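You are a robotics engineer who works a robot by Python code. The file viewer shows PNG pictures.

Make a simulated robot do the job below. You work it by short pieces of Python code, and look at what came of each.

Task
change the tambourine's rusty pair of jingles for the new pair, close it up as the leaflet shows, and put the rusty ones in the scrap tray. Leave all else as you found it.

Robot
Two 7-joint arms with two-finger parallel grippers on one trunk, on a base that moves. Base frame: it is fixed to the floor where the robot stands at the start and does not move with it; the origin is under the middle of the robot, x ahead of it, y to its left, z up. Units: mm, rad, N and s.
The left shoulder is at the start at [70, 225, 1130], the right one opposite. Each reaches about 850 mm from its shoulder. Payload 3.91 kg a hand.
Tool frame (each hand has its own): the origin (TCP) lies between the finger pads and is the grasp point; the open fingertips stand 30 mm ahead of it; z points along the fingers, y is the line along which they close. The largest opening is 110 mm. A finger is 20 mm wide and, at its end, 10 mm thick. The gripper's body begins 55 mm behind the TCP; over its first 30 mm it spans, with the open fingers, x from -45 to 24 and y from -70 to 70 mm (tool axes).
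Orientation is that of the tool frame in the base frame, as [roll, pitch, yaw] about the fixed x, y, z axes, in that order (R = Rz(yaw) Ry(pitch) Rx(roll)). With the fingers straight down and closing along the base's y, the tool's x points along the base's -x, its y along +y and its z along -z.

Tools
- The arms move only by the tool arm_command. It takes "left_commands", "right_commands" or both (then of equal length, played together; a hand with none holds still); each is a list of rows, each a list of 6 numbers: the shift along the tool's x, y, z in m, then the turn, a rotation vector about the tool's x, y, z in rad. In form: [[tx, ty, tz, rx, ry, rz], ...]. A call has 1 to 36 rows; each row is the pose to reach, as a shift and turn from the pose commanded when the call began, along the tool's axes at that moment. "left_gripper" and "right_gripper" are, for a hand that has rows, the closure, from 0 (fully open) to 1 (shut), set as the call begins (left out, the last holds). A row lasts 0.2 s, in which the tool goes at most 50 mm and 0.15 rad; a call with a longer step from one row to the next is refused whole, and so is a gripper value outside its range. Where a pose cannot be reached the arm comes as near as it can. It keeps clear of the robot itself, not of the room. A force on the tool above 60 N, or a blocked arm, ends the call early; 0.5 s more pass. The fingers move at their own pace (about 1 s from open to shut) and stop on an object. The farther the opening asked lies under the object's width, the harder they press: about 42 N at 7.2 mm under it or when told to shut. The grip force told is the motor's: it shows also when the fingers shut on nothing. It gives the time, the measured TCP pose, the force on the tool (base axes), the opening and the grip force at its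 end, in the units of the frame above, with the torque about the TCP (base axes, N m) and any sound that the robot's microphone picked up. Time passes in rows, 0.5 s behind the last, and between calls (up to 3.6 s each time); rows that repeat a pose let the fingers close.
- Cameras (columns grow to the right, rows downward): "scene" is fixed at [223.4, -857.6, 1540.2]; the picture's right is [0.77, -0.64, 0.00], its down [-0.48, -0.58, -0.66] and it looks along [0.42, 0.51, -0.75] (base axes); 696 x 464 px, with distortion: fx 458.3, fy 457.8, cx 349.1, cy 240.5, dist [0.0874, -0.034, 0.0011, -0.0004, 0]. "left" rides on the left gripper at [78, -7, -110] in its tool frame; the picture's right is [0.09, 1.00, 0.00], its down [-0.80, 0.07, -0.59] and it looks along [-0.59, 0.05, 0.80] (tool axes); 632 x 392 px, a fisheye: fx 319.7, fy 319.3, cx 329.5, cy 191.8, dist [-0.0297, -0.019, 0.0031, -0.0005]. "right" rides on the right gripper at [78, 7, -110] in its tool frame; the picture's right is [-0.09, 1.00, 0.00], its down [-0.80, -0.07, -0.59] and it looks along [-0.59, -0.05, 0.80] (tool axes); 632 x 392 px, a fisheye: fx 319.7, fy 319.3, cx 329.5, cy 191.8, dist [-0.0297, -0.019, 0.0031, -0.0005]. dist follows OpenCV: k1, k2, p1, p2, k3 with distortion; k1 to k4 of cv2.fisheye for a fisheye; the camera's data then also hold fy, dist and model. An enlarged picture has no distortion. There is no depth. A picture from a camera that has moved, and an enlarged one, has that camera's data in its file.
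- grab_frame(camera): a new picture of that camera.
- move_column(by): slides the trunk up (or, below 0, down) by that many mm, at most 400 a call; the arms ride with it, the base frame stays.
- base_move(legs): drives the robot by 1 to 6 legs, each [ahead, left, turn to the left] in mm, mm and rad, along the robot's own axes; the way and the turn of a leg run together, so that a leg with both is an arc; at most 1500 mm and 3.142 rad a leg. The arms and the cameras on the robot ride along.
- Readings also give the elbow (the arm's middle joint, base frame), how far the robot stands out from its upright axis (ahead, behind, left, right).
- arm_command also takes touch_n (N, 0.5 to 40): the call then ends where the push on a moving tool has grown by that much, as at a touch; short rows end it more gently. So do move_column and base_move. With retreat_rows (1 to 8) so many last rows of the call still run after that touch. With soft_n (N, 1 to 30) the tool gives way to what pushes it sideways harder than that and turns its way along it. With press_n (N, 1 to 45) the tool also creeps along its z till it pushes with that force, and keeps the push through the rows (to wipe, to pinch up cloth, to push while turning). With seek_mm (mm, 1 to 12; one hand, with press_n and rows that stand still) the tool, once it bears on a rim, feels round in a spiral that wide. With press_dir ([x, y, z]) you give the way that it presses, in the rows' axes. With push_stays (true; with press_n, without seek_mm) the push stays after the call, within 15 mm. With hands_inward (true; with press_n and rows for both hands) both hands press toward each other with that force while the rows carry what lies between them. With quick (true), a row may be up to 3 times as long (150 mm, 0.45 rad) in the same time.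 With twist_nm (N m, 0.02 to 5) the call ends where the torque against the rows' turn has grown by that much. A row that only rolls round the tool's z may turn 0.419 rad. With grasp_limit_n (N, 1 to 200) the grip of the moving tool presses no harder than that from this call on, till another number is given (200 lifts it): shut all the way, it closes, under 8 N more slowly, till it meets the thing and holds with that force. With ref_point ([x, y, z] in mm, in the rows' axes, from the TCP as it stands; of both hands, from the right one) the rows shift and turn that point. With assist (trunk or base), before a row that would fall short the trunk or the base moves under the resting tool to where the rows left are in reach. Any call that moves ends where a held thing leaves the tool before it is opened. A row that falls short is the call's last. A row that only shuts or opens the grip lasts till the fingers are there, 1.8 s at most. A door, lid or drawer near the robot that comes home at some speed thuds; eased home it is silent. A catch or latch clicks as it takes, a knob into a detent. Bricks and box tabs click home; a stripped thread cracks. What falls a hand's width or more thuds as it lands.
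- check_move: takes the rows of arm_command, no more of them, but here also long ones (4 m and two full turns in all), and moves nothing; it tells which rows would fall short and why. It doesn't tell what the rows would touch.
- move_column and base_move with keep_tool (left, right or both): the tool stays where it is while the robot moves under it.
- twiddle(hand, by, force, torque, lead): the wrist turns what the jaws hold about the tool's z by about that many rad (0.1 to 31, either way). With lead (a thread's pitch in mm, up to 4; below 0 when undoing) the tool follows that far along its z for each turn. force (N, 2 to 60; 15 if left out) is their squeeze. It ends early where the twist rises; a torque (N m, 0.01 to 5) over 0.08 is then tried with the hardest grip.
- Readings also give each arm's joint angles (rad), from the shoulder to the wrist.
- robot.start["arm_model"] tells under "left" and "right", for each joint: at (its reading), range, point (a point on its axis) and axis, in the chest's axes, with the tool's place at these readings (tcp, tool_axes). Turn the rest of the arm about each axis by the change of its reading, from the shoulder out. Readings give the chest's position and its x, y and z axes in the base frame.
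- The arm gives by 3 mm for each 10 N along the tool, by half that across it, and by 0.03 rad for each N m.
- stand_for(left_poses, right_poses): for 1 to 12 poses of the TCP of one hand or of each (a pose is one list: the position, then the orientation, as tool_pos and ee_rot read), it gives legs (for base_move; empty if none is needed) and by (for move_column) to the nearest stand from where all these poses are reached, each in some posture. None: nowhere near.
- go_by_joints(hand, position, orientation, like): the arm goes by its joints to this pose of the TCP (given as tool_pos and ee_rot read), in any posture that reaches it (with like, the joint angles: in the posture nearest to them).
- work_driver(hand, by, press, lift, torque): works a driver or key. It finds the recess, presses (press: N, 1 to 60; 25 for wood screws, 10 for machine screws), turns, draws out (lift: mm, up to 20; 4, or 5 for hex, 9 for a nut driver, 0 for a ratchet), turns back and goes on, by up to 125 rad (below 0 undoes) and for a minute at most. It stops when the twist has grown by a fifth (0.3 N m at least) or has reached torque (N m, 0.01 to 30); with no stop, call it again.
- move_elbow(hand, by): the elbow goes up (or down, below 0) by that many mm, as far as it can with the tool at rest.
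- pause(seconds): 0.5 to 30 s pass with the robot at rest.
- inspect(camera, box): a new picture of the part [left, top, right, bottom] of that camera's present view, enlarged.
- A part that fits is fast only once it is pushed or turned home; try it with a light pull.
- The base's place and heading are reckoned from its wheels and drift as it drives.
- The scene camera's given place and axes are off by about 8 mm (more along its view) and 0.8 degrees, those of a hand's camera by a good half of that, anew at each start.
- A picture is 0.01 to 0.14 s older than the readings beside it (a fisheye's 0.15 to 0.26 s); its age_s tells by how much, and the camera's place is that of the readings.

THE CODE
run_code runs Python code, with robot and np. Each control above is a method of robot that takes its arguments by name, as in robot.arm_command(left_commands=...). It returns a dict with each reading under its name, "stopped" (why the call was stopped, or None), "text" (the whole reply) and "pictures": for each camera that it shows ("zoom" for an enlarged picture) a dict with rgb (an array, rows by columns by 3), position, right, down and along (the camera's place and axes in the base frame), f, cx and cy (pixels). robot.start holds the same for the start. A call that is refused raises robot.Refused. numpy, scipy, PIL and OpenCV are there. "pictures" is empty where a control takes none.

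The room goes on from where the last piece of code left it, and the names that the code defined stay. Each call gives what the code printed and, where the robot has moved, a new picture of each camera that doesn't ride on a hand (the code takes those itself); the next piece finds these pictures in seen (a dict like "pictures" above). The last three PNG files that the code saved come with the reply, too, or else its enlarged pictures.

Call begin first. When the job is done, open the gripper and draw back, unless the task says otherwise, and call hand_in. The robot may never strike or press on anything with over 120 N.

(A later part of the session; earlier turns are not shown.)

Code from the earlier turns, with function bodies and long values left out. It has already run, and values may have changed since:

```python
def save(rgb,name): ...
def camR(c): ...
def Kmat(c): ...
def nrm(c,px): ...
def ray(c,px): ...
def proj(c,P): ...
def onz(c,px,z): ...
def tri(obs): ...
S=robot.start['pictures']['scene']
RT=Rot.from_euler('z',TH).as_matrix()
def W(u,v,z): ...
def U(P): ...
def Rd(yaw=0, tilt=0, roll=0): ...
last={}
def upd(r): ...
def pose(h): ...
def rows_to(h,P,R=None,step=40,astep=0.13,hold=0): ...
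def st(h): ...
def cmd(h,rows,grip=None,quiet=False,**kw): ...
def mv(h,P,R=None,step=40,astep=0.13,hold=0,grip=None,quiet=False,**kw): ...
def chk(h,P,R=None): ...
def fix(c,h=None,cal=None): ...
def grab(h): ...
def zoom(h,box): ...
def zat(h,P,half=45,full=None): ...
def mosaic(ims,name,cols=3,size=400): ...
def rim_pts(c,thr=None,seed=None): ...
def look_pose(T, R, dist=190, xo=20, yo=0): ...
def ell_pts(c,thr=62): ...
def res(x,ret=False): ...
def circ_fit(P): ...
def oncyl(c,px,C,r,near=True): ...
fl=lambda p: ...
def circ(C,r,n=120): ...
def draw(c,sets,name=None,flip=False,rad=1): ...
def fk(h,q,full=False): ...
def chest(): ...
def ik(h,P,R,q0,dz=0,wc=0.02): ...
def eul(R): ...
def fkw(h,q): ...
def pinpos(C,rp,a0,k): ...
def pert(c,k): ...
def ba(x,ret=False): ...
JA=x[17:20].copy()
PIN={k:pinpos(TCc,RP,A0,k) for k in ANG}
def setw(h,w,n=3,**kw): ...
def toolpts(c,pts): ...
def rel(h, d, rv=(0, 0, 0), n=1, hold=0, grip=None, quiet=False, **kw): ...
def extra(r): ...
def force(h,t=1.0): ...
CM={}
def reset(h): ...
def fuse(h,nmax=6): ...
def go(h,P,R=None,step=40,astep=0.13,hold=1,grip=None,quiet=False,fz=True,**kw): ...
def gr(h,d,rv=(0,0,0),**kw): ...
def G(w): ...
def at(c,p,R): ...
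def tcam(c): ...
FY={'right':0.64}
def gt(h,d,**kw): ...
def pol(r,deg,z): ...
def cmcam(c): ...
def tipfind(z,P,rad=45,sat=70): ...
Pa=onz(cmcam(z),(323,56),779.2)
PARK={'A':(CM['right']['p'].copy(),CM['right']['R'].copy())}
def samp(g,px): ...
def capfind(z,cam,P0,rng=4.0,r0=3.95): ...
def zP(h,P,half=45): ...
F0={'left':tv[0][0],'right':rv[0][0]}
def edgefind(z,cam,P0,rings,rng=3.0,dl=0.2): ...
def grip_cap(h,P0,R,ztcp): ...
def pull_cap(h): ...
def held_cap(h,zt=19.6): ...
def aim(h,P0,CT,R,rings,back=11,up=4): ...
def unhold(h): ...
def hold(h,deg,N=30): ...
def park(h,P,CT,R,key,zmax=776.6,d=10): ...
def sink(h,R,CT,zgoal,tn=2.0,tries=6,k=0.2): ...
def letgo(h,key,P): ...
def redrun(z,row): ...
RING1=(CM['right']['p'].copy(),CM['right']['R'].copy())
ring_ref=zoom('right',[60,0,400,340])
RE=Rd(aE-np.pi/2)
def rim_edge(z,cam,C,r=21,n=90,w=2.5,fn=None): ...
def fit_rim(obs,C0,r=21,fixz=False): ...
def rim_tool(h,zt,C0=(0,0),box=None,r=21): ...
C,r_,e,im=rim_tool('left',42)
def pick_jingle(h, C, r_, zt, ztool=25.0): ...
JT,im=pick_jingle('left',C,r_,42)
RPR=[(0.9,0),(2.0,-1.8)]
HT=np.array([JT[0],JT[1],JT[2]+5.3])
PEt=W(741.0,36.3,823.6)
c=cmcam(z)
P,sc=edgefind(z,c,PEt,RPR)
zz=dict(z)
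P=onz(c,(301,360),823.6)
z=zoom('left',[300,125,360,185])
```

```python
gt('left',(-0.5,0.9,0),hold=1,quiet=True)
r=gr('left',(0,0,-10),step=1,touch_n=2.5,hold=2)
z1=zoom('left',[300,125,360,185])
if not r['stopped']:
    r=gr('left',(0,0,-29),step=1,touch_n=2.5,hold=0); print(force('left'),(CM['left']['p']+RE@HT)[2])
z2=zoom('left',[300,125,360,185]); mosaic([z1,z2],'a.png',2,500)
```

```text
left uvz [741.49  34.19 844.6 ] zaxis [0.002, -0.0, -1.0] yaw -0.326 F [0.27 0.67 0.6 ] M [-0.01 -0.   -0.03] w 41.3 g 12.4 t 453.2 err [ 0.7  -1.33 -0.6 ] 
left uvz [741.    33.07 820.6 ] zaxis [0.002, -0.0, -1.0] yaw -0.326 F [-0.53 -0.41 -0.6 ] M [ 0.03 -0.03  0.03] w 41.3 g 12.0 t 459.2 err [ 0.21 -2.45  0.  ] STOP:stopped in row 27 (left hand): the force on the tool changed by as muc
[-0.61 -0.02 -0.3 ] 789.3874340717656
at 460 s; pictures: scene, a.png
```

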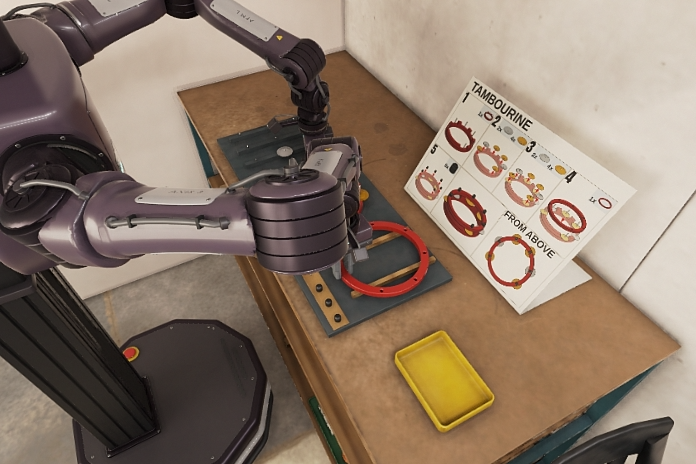

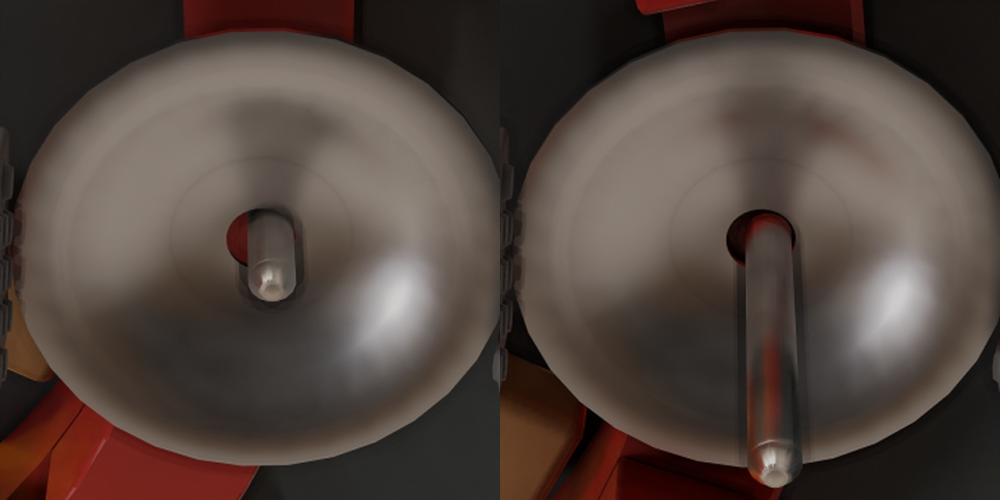

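```python
gt('left',(0,0.7,0),hold=1,quiet=True)
gt('left',(0,0,0),grip=G(54),hold=5,quiet=True)
C1,r1,e,im1=rim_tool('left',26); print(C1,r1,e)
gr('left',(0,0,15),step=5,hold=0,quiet=True); gr('left',(0,0,45),step=15,hold=0,quiet=True)
R=Rd(-0.012)
go('left',JA+[0,0,85],R,grip=G(58),hold=0,quiet=True)
go('left',JA+[0,0,48],R,step=12,hold=3)
C,r_,e,im=rim_tool('left',48); print(C,r_,e)
mosaic([im1,im],'a.png',2,560)
```

```text
[-0.17  0.22 26.  ] 20.975219658823754 0.03932759142971953
left uvz [707.1  159.56 837.  ] zaxis [-0.002, -0.0, -1.0] yaw -0.011 F [-0.16 -0.24  0.4 ] M [-0.01  0.04 -0.01] w 58.3 g 0.1 t 467.2 err [ 0.59 -0.03  0.97] 
[-0.44 -0.23 48.  ] 20.95197555458965 0.0456341128750708
at 467 s; pictures: scene, a.png
```

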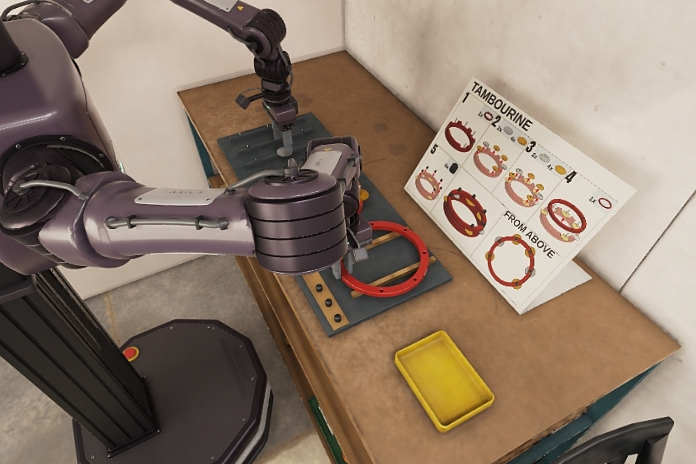

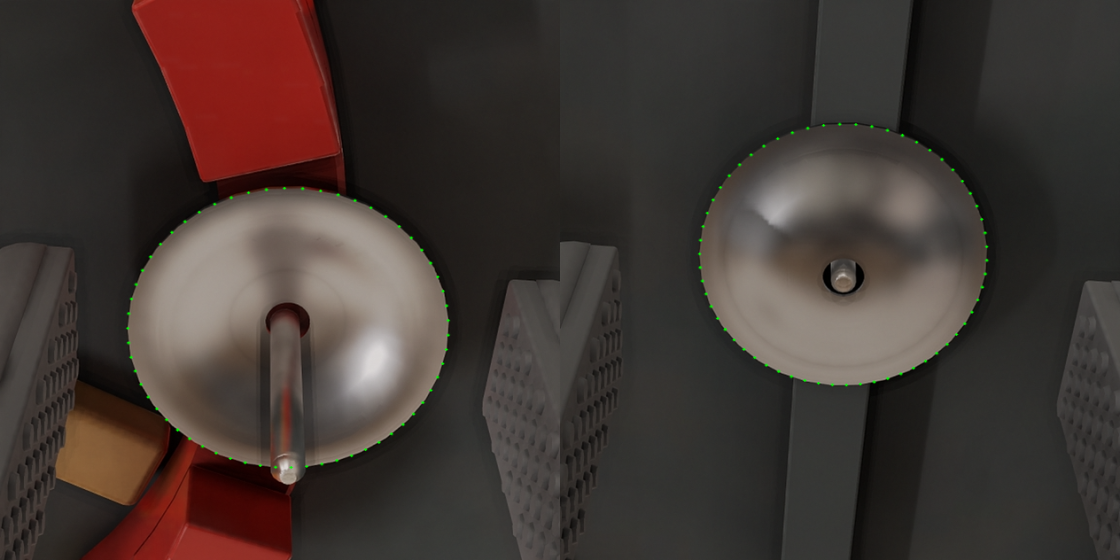

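```python
JT,im=pick_jingle('left',C,r_,48,26.0)
HT=np.array([JT[0],JT[1],JT[2]-4.0])   # the hole is above the rim here
gr('left',(0,0,35),hold=0,quiet=True)
go('left',PEt+[0,0,24]-RE@(HT+[27,0,0]),RE,step=25,hold=0,quiet=True)
go('left',PEt+[0,0,8]-RE@(HT+[27,0,0]),RE,step=5,hold=3)
z=zoom('left',[295,55,375,135]); c=cmcam(z); P,sc=edgefind(z,c,PEt,RPR); print(U(P),sc)
zz=dict(z); zz.update(at(z,CM['left']['p'],CM['left']['R'])); i1=draw(zz,[circ(P,0.9,12),circ(P-[0,0,1.8],2,16)])
go('left',P+[0,0,8]-RE@HT,RE,step=10,hold=1,quiet=True)
r=go('left',P+[0,0,1.5]-RE@HT,RE,step=0.9,touch_n=2.5,hold=3)
z=zoom('left',[300,130,360,190]); mosaic([im,i1,z],'a.png',3,420)
```

```text
centre in tool [-0.62 -0.21 48.36]
centre in tool [-0.08  0.84 26.07] 0.04872068896100856
left uvz [706.63 159.36 814.6 ] zaxis [-0.002, -0.006, -1.0] yaw -0.011 F [-0.57  0.29 -0.2 ] M [-0.01 -0.    0.01] w 41.5 g 11.5 t 473.5 err [-0.35 -0.15  0.69] 
left uvz [708.64 159.97 822.7 ] zaxis [-0.002, -0.006, -1.0] yaw -0.011 F [ 0.61 -0.49 -1.  ] M [-0.01  0.05  0.01] w 41.5 g 12.1 t 475.2 err [ 1.67  0.47 -1.21] 
held [-0.23  0.11 24.94] 0.05029554759750532
left uvz [767.75  26.97 851.7 ] zaxis [-0.001, 0.005, -1.0] yaw -0.326 F [ 0.22 -0.57  0.3 ] M [ 0.02  0.   -0.03] w 41.5 g 12.0 t 480.4 err [ 1.07 -0.49 -0.63] 
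[741.4   35.82 823.6 ] 13.425962448120117
left uvz [742.5   35.21 845.1 ] zaxis [-0.002, 0.003, -1.0] yaw -0.326 F [ 0.37 -0.33 -0.2 ] M [0.01 0.   0.01] w 41.5 g 11.8 t 483.8 err [ 1.13 -0.48 -0.78]
at 484 s; pictures: scene, a.png
```

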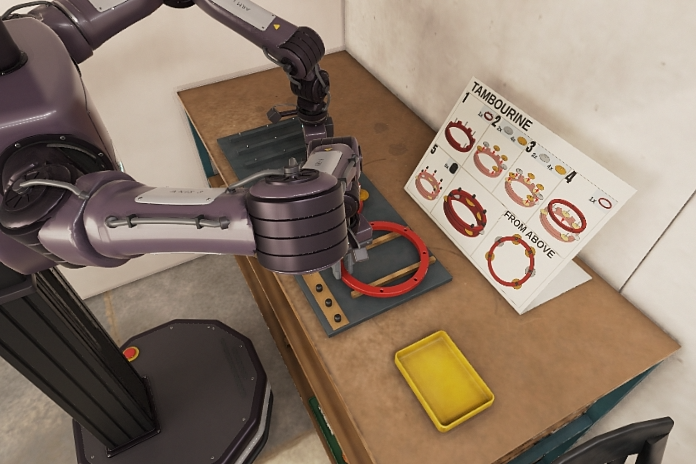

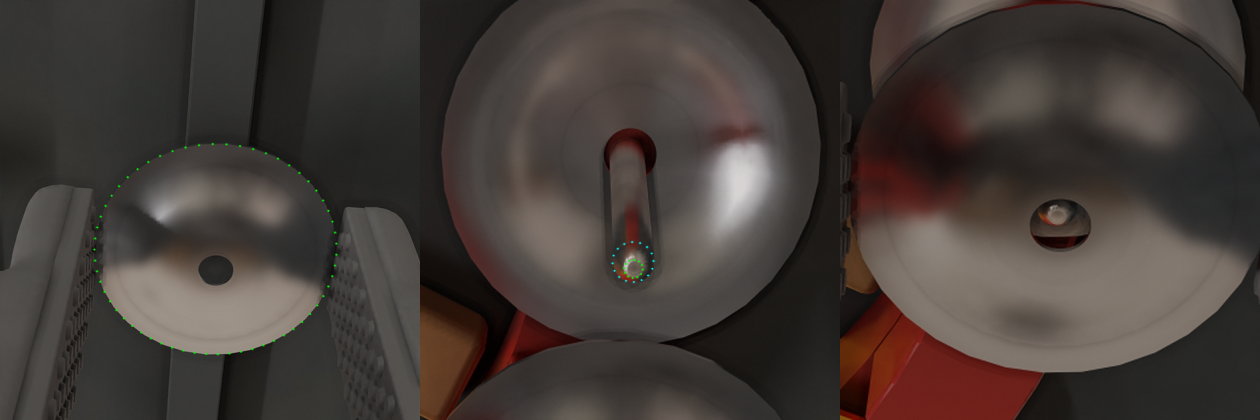

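```python
gt('left',(-0.2,-0.3,0),hold=1,quiet=True)
r=gr('left',(0,0,-10),step=1,touch_n=2.5,hold=2)
z1=zoom('left',[290,120,370,200])
if not r['stopped']:
    r=gr('left',(0,0,-18),step=0.7,touch_n=2.5,hold=0); print(force('left'),'rim',(CM['left']['p']+RE@JT)[2])
z2=zoom('left',[290,120,370,200]); mosaic([z1,z2],'a.png',2,500)
```

```text
left uvz [742.62  35.14 840.1 ] zaxis [-0.002, 0.003, -1.0] yaw -0.326 F [-1.04  1.12 -1.6 ] M [0.03 0.05 0.02] w 41.5 g 11.8 t 486.3 err [ 0.98 -0.18  0.  ] STOP:stopped in row 7 (left hand): the force on the tool changed by as much
at 486 s; pictures: scene, a.png
```

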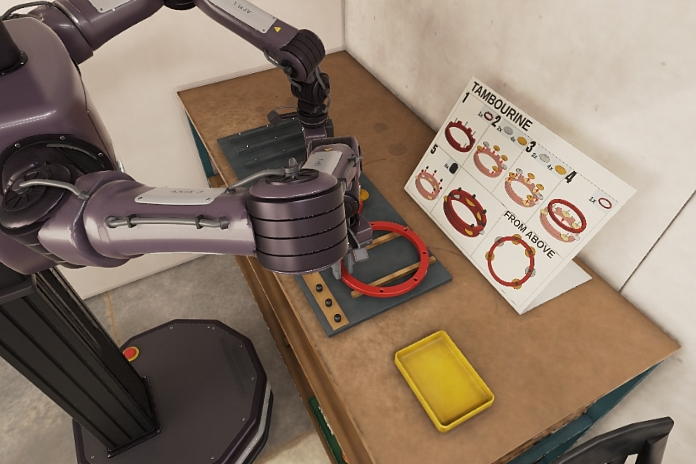

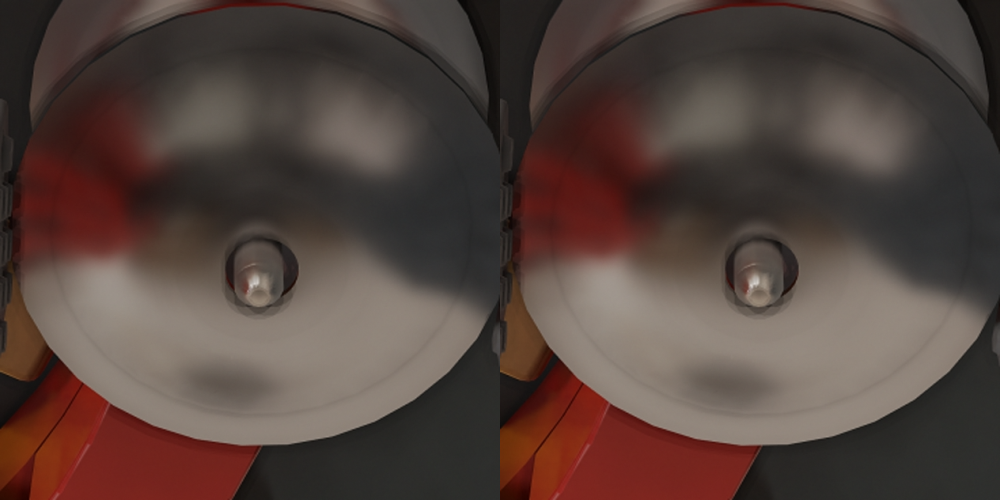

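```python
gt('left',(0,-0.3,0),hold=1,quiet=True)
for k in range(3):
    zr=(CM['left']['p']+RE@JT)[2]
    r=gr('left',(0,0,793.5-zr),step=0.8,touch_n=3,hold=0); zr=(CM['left']['p']+RE@JT)[2]; print(force('left'),'rim',zr)
    if zr<801: break
z2=zoom('left',[260,75,400,215]); save(z2['rgb'],'a.png')
```

```text
left uvz [740.02  34.4  820.8 ] zaxis [-0.001, 0.005, -1.0] yaw -0.326 F [-0.96 -0.3   0.5 ] M [-0.02 -0.04  0.03] w 41.5 g 12.1 t 492.4 err [-1.71 -0.65  0.  ] STOP:stopped in row 26 (left hand): the force on the tool changed by as muc
[0.08 0.63 0.4 ] rim 795.8647753450772
at 493 s; pictures: scene, a.png
```

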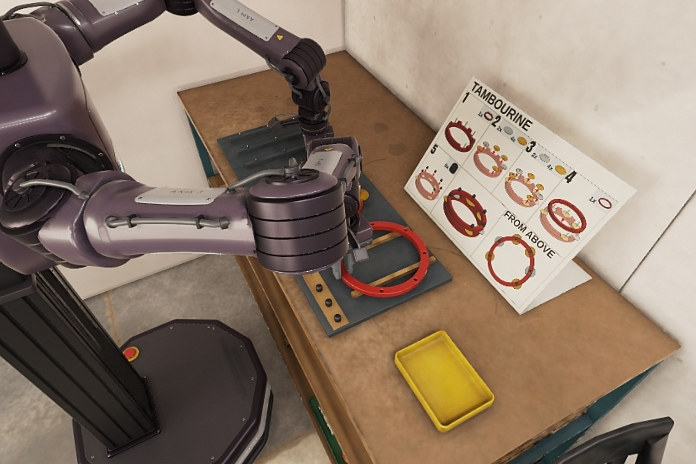

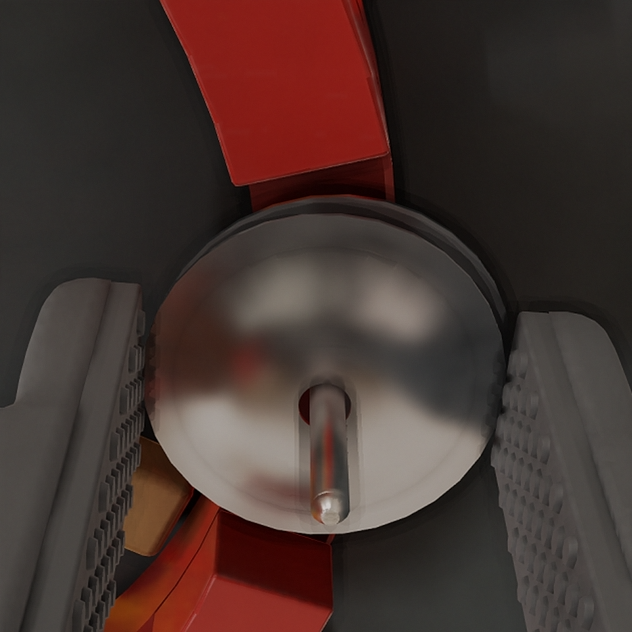

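```python
gt('left',(0,0,0),grip=G(54),hold=5)
z1=zoom('left',[260,75,400,215])
gr('left',(0,0,15),step=5,hold=0,quiet=True); gr('left',(0,0,55),step=15,hold=0,quiet=True)
go('left',W(725,80,890),Rd(-1.57,-0.3),grip=G(110),hold=0,quiet=True)
go('left',W(720,70,880),Rd(-1.57,-0.95),hold=3)
z2=zP('left',W(720,0,800),70); z3=zP('left',W(741,36,797),35)
mosaic([z1,z2['rgb'][::-1,::-1],z3['rgb'][::-1,::-1]],'a.png',3,520)
```

```text
left uvz [739.68  34.54 820.8 ] zaxis [-0.001, 0.005, -1.0] yaw -0.326 F [0.23 0.35 0.1 ] M [-0.02  0.02  0.03] w 54.3 g 0.0 t 494.9 err [-1.7  -0.43  0.  ] 
left uvz [719.15  70.89 879.1 ] zaxis [-0.003, -0.817, -0.576] yaw -1.577 F [0.27 0.16 0.7 ] M [0.03 0.01 0.  ] w 109.9 g 0.0 t 501.7 err [-0.57  0.59 -0.6 ]
at 502 s; pictures: scene, a.png
```

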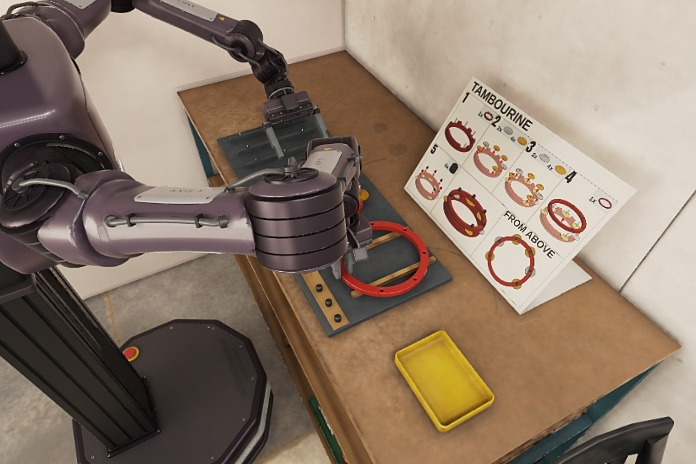

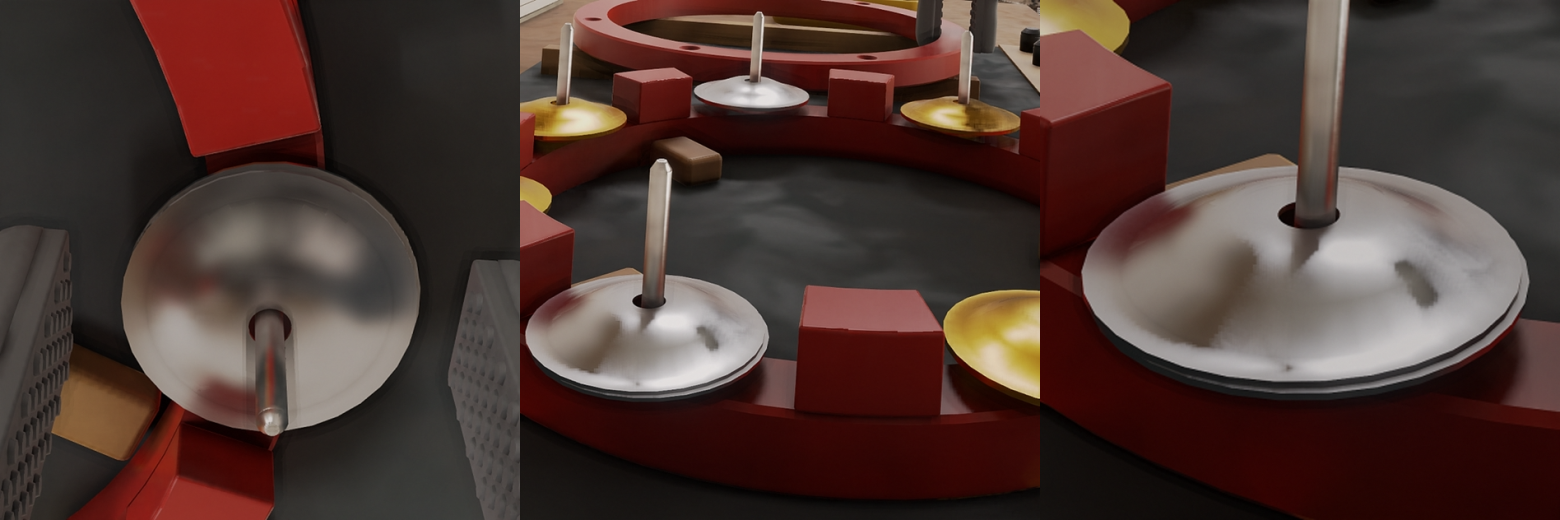

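```python
go('left',W(712,115,885),Rd(-1.57,-0.95),hold=0,quiet=True)
p=U(CM['right']['p']); p1=U(RING1[0]); print(p,p1)
go('right',W(p[0],p[1],885),step=12,hold=0,quiet=True)
go('right',RING1[0]+[0,0,24],RING1[1],step=20,hold=1,quiet=True)
r=go('right',RING1[0]+[0,0,3],RING1[1],step=3,hold=3,touch_n=3)
za=zoom('right',[60,0,400,340]); zl=zP('left',W(708,0,825),75)
mosaic([ring_ref,za],'a.png',2,632); save(zl['rgb'][::-1,::-1],'b.png')
```

```text
[ 648.71 -277.    820.9 ] [619.95 -50.91 860.93]
right uvz [619.73 -51.2  864.8 ] zaxis [0.011, -0.002, -1.0] yaw 1.557 F [ 0.49  0.61 -1.4 ] M [-0.01  0.08 -0.01] w 15.6 g 41.3 t 510.1 err [-0.17 -0.22  0.65]
at 510 s; pictures: scene, a.png, b.png
```

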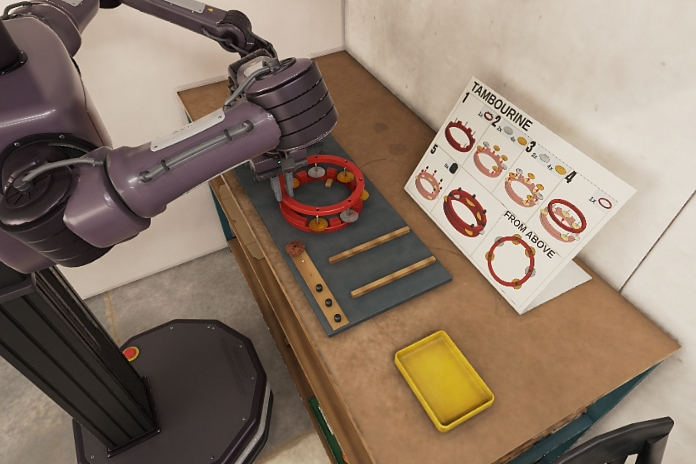

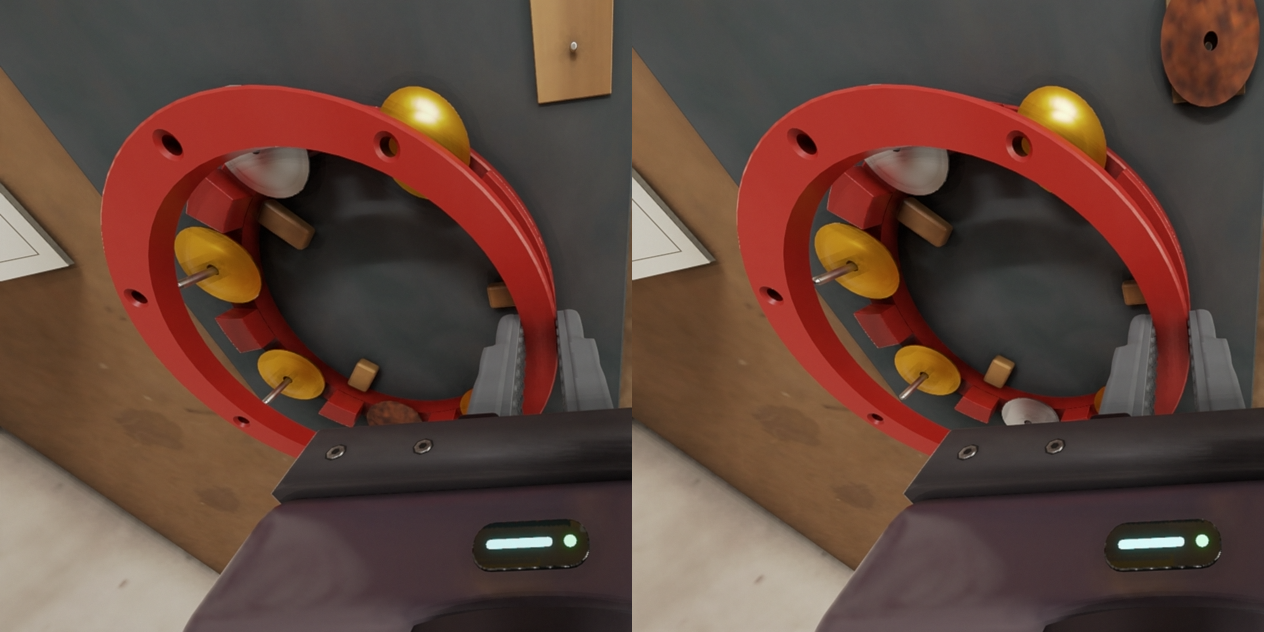

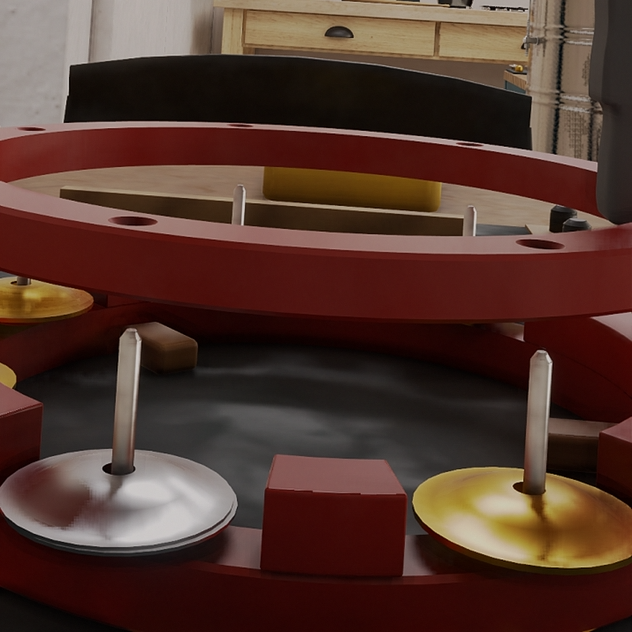

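```python
cl=cmcam(zl)
for k,hp,tp in [('E',(134,221),(131,329)),('F',(540,244),(541,351)),('B',(240,125),(240,185)),('A',(470,144),(471,206))]:
    # intersect both rays with the vertical plane v = const through the pin
    v0=U(PIN[k])[1]+1.3; o_=U(cl['position']); out=[]
    for px in (hp,tp):
        d=U(ray(cl,fl(px))); out.append(o_+d*(v0-o_[1])/d[1])
    print(k,out[0],out[1],'du hole-tip %.2f'%(out[0][0]-out[1][0]))
zs_=[zoom('right',b) for b in ([215,5,305,95],[105,35,195,125],[90,110,180,200],[150,160,240,250])]
mosaic(zs_,'a.png',2,632)
```

```text
E [740.46  36.14 842.78] [739.75  36.14 823.36] du hole-tip 0.71
F [666.49  29.22 842.55] [665.19  29.22 823.09] du hole-tip 1.30
B [ 737.63 -138.7   842.26] [ 736.41 -138.7   822.69] du hole-tip 1.23
A [ 663.43 -129.98  842.1 ] [ 661.97 -129.98  822.56] du hole-tip 1.46
at 510 s; pictures: a.png
```

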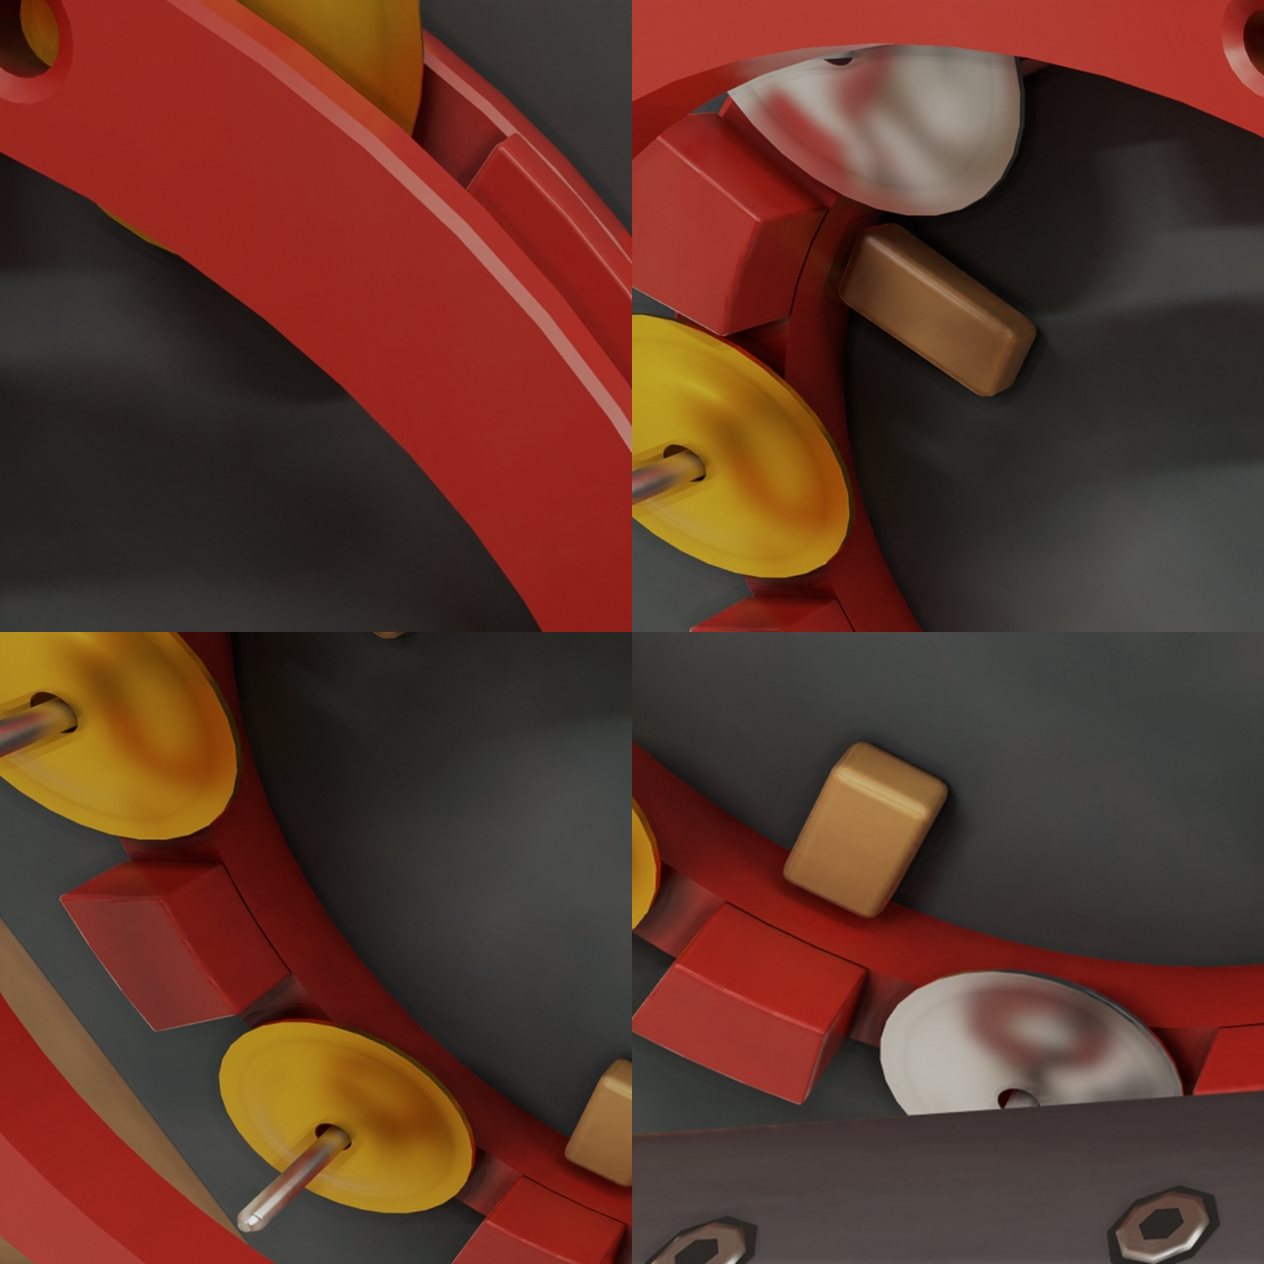

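```python
c=cmcam(za)
for zt_ in (822.3,823.3):
    H_={k:U(onz(c,p,zt_+19.4)) for k,p in dict(A=(386,146),B=(170,142),C=(138,294),D=(243,418)).items()}
    print(zt_,{k:v[:2] for k,v in H_.items()}, 'tips',U(onz(c,(183,280),zt_))[:2],U(onz(c,(271,398),zt_))[:2],U(onz(cmcam(zs_[2]),(249,1223-632),zt_))[:2])
def zW(h,P,half):
    return zP(h,P,half)
zc=zP('right',W(793,-89,833),30); zd=zP('right',W(794,-14,833),30)
px=proj(S,W(715,-70,825))+[0,0]; S1=zoom('scene',[275,150,385,235])
mosaic([zc,zd],'a.png',2,632); save(S1['rgb'],'b.png')
```

```text
822.3 {'A': array([ 664.85, -131.89]), 'B': array([ 739.46, -141.25]), 'C': array([797.84, -91.42]), 'D': array([800.4 , -13.98])} tips [794.97 -90.27] [797.14 -12.58] [797.18 -13.18]
823.3 {'A': array([ 664.46, -131.89]), 'B': array([ 738.53, -141.18]), 'C': array([796.49, -91.71]), 'D': array([799.03, -14.82])} tips [793.8  -90.53] [795.97 -13.33] [796.   -13.92]
at 510 s; pictures: a.png, b.png
```

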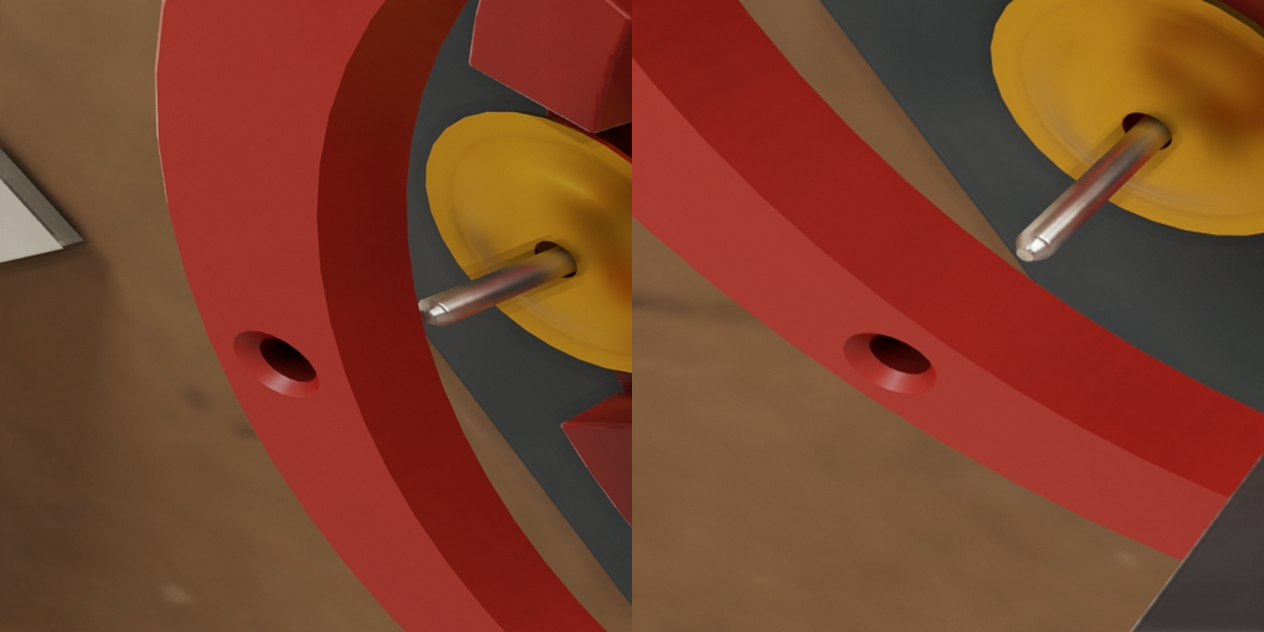

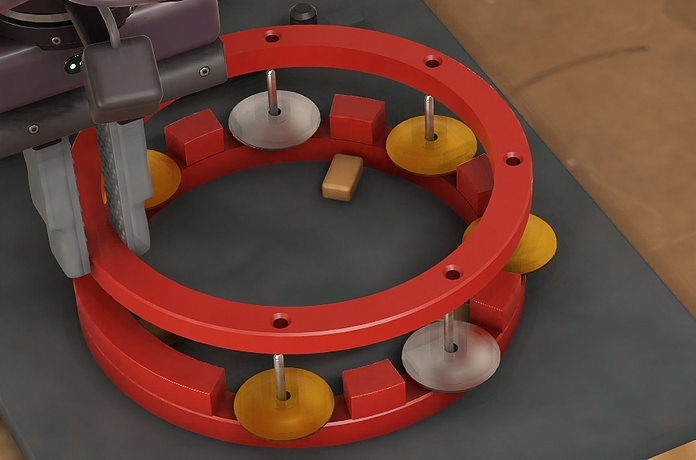

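```python
for zc_,hp,tp in((zc,(277,364),(423,312)),(zd,(258,363),(393,255))):
    c=cmcam(zc_)
    for dz in (19.4,20.4): print(dz,U(onz(c,hp,823.5+dz)-onz(c,tp,823.5))[:2],U(onz(c,tp,823.5))[:2])
for k,hp,tp in(('A',(280,320),(277,356)),('E',(272,36),(270,70)),('D',(432,61),(429,96))):
    # scene camera is offset, use the height at which the tip lands nearest its known place
    d=onz(S1,hp,795+19.4)-onz(S1,tp,795); rdir=np.cross(ray(S1,tp),[0,0,1]); rdir/=np.linalg.norm(rdir); print(k,'across',round(d@rdir,2),U(rdir)[:2],U(d)[:2])
```

```text
19.4 [ 1.68 -0.64] [794.48 -90.21]
20.4 [ 0.33 -0.93] [794.48 -90.21]
19.4 [ 1.59 -1.1 ] [797.15 -13.31]
20.4 [ 0.23 -1.95] [797.15 -13.31]
A across 2.35 [ 0.92 -0.38] [2.78 0.57]
E across 2.01 [ 0.92 -0.39] [ 2.08 -0.26]
D across 1.51 [ 0.89 -0.46] [2.   0.55]
at 510 s; pictures: none, as the robot has not moved
```

```python
gr('right',(-1.5,0.8,0),hold=1,fz=False,quiet=True)
r=gr('right',(0,0,-6),step=1,hold=3,touch_n=3,fz=False)
zl=zP('left',W(708,0,825),75); save(zl['rgb'][::-1,::-1],'a.png')
```

```text
right uvz [616.33 -50.56 857.5 ] zaxis [0.011, -0.002, -1.0] yaw 1.557 F [-0.45  0.21 -1.5 ] M [-0.    0.12 -0.01] w 15.6 g 42.1 t 512.6 err [-2.06 -0.38 -0.65]
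at 513 s; pictures: scene, a.png
```

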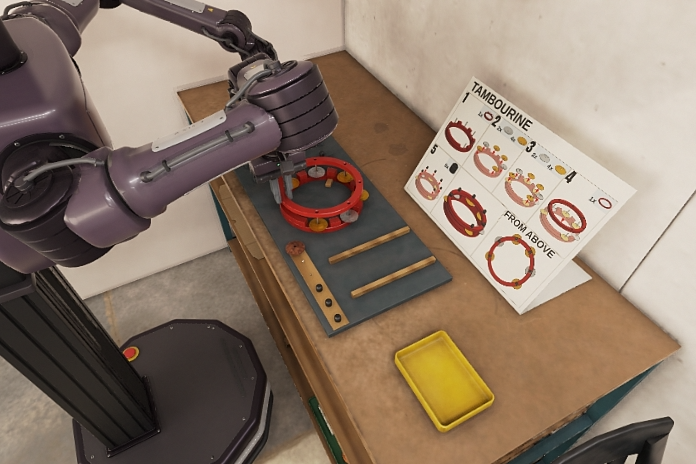

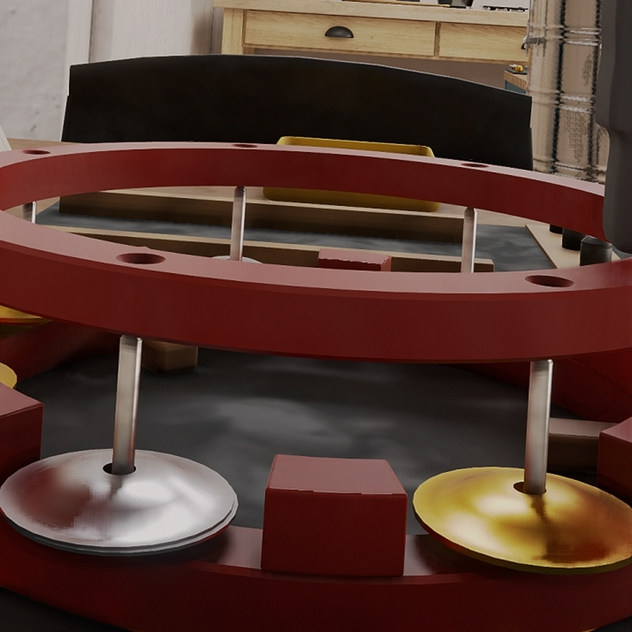

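```python
gr('right',(0.8,0,0),hold=1,fz=False,quiet=True)
r=gr('right',(0,0,-8),step=0.8,hold=2,touch_n=3,fz=False)
zl=zP('left',W(708,0,825),75); i1=zl['rgb'][::-1,::-1]
if not r['stopped']:
    r=gr('right',(0,0,-10),step=0.8,hold=2,touch_n=3,fz=False)
zl=zP('left',W(708,0,815),75); mosaic([i1,zl['rgb'][::-1,::-1]],'a.png',2,560)
```

```text
right uvz [619.96 -50.85 849.5 ] zaxis [0.011, -0.002, -1.0] yaw 1.557 F [ 0.18 -0.88 -1.2 ] M [-0.    0.07  0.01] w 15.6 g 41.8 t 515.7 err [ 0.77 -0.66 -0.65] 
right uvz [619.16 -51.42 839.2 ] zaxis [0.011, -0.002, -1.0] yaw 1.557 F [-0.2  -0.04 -1.1 ] M [-0.02  0.12 -0.03] w 15.6 g 42.0 t 518.9 err [-0.04 -1.24 -0.95]
at 519 s; pictures: scene, a.png
```

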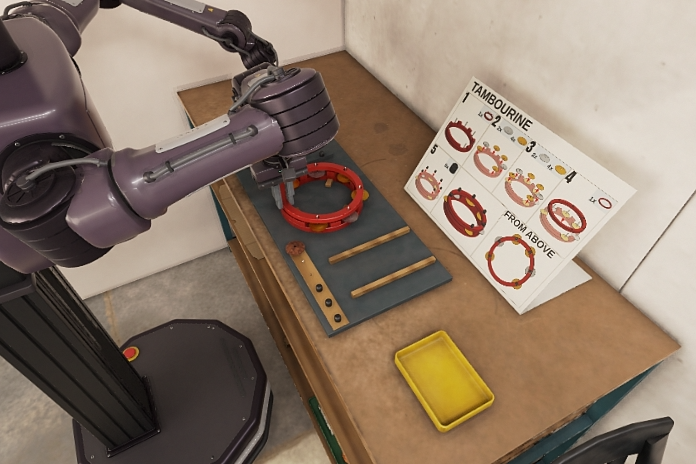

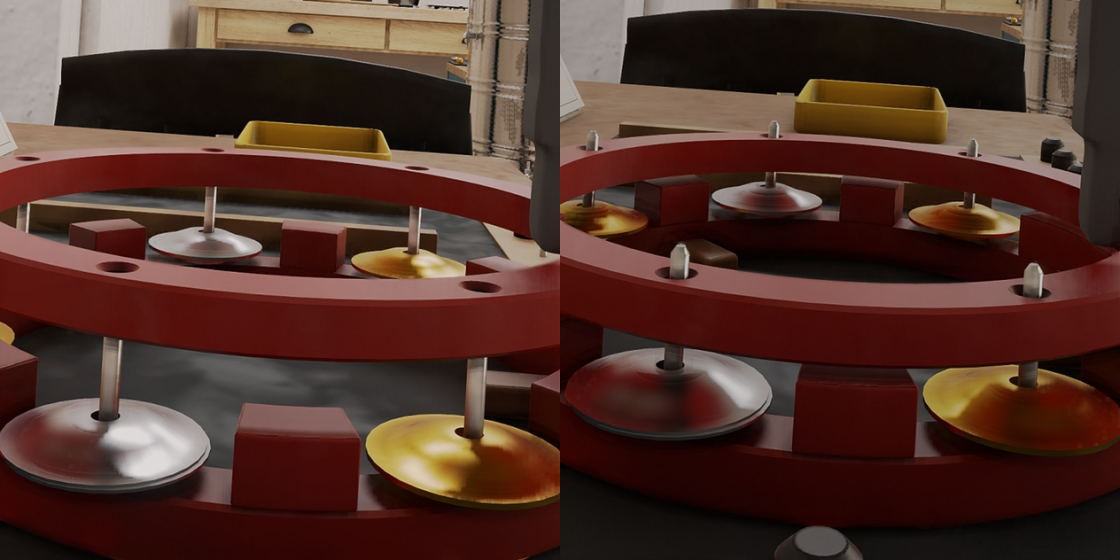

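```python
r=gr('right',(0,0,-7),step=0.6,hold=0,touch_n=3,fz=False); print(force('right'))
gt('right',(0,0,0),grip=G(34),hold=5,fz=False)
gr('right',(0,0,15),step=4,hold=0,quiet=True); gr('right',(0,0,35),step=12,hold=2,quiet=True)
zl=zP('left',W(708,0,810),75); save(zl['rgb'][::-1,::-1],'a.png')
go('right',PARK['A'][0]+[0,0,75],Rd(1.57),grip=G(30),hold=1)
S1=zoom('scene',[265,150,385,240]); save(S1['rgb'],'b.png')
```

```text
right uvz [617.98 -49.62 836.2 ] zaxis [0.011, -0.002, -1.0] yaw 1.557 F [-0.22  0.06  0.3 ] M [-0.04  0.11  0.  ] w 15.6 g 42.1 t 521.0 err [-1.22  0.57  0.  ] STOP:stopped in row 8 (right hand): the force on the tool changed by as muc
[-0.28  0.35  0.5 ]
right uvz [618.49 -49.61 836.6 ] zaxis [0.009, -0.004, -1.0] yaw 1.557 F [0.59 0.63 0.2 ] M [ 0.   -0.01 -0.02] w 33.5 g 0.0 t 523.8 err [-0.71  0.57  0.4 ] 
right uvz [ 592.27 -284.71  883.9 ] zaxis [-0.005, -0.002, -1.0] yaw 1.573 F [ 1.04 -0.1   1.1 ] M [0.01 0.   0.  ] w 29.8 g 0.1 t 528.0 err [ 0.29 -2.2   0.4 ]
at 528 s; pictures: scene, a.png, b.png
```

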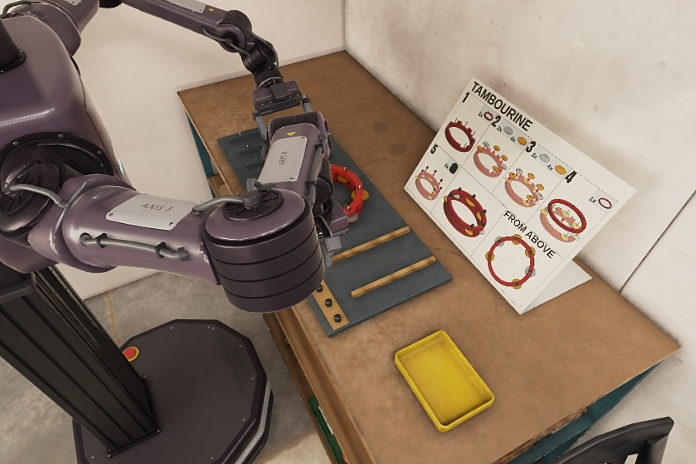

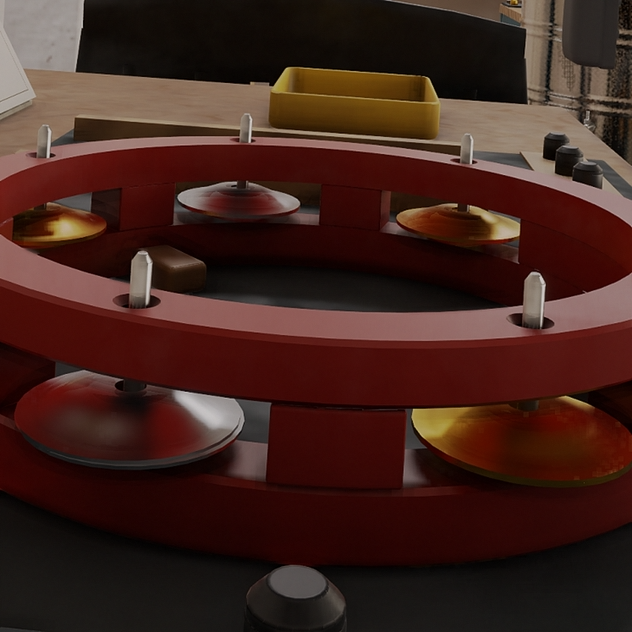

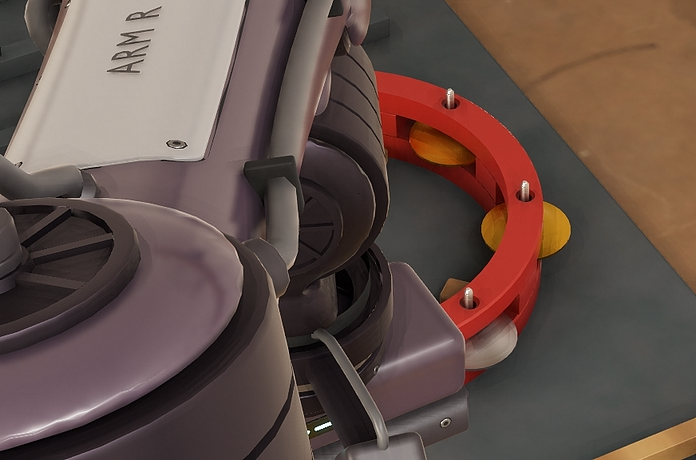

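```python
def fetch(h,key,R,ztop):
    P0=PARK[key][2].copy(); P0[2]=ztop
    go(h,P0+[0,0,70],R,grip=G(30),hold=0,quiet=True)
    grip_cap(h,P0,R,ztop+19.6)
    gr(h,(0,0,9),step=1.5,hold=1,fz=False,quiet=True); print('lift force',U(last[h+'_ft_force']))
    gr(h,(0,0,25),step=8,hold=1,quiet=True)
    CT=held_cap(h); p=CM[h]['p']; go(h,[p[0],p[1],885],hold=0,quiet=True)
    return CT
PARK['A']=PARK['A']+(Pa.copy(),)
R=Rd(1.57)
CT=fetch('right','A',R,789.0)
TIP={k:PIN[k]+RT@[1.0,1.0,0] for k in PIN}
for k in TIP: TIP[k][2]=822.6
go('right',TIP['A']+[0,0,62],R,hold=0,quiet=True)
P,im=aim('right',TIP['A'],CT,R,RPR,back=12); save(im,'a.png')
```

```text
cap at [ 593.21 -280.82  789.  ] 0.171
offset [0.7  0.71] 0.103
right uvz [ 593.26 -280.02  807.9 ] zaxis [0.005, 0.002, -1.0] yaw 1.574 F [-1.82 -0.57  0.1 ] M [-0.05  0.03 -0.02] w 12.3 g 26.4 t 535.6 err [-0.17  1.03 -0.45] 
lift force [-0.45  0.21  1.2 ]
held [-0.05  0.35 19.6 ] 0.106
pin [ 664.75 -129.86  822.6 ] 14.91
at 542 s; pictures: scene, a.png
```

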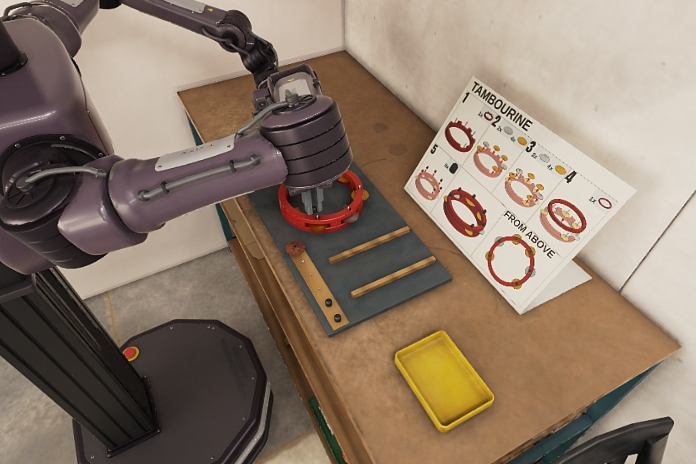

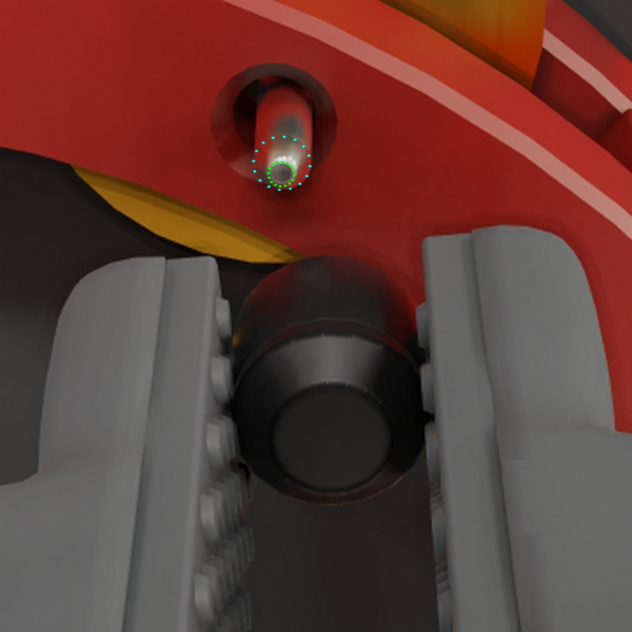

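```python
go('right',P+[0,0,3]-R@CT,R,hold=2,quiet=True)
def bot(h,R,CT): p,Rm=pose(h); return (p+Rm@CT)[2]
r=gr('right',(0,0,-14),step=0.7,touch_n=3,hold=0); print(r['text'][-200:]); print(force('right'),bot('right',R,CT))
zl=zP('left',TIP['A'],30); save(zl['rgb'][::-1,::-1],'a.png')
```

```text
right uvz [ 664.53 -130.28  852.6 ] zaxis [0.002, 0.003, -1.0] yaw 1.565 F [-1.37 -0.79  1.1 ] M [-0.    0.06 -0.03] w 12.3 g 26.7 t 545.8 err [-0.34 -0.68  0.  ] STOP:stopped in row 12 (right hand): the force on the tool changed by as mu
796, -0.0011], [0.0042, 0.0003, 1.0]]
stopped in row 12 (right hand): the force on the tool changed by as much as was asked; the commanded pose now lies on the row's line, as far along as the tool got
[-0.04 -0.31  0.2 ] 819.1992573322823
at 547 s; pictures: scene, a.png
```

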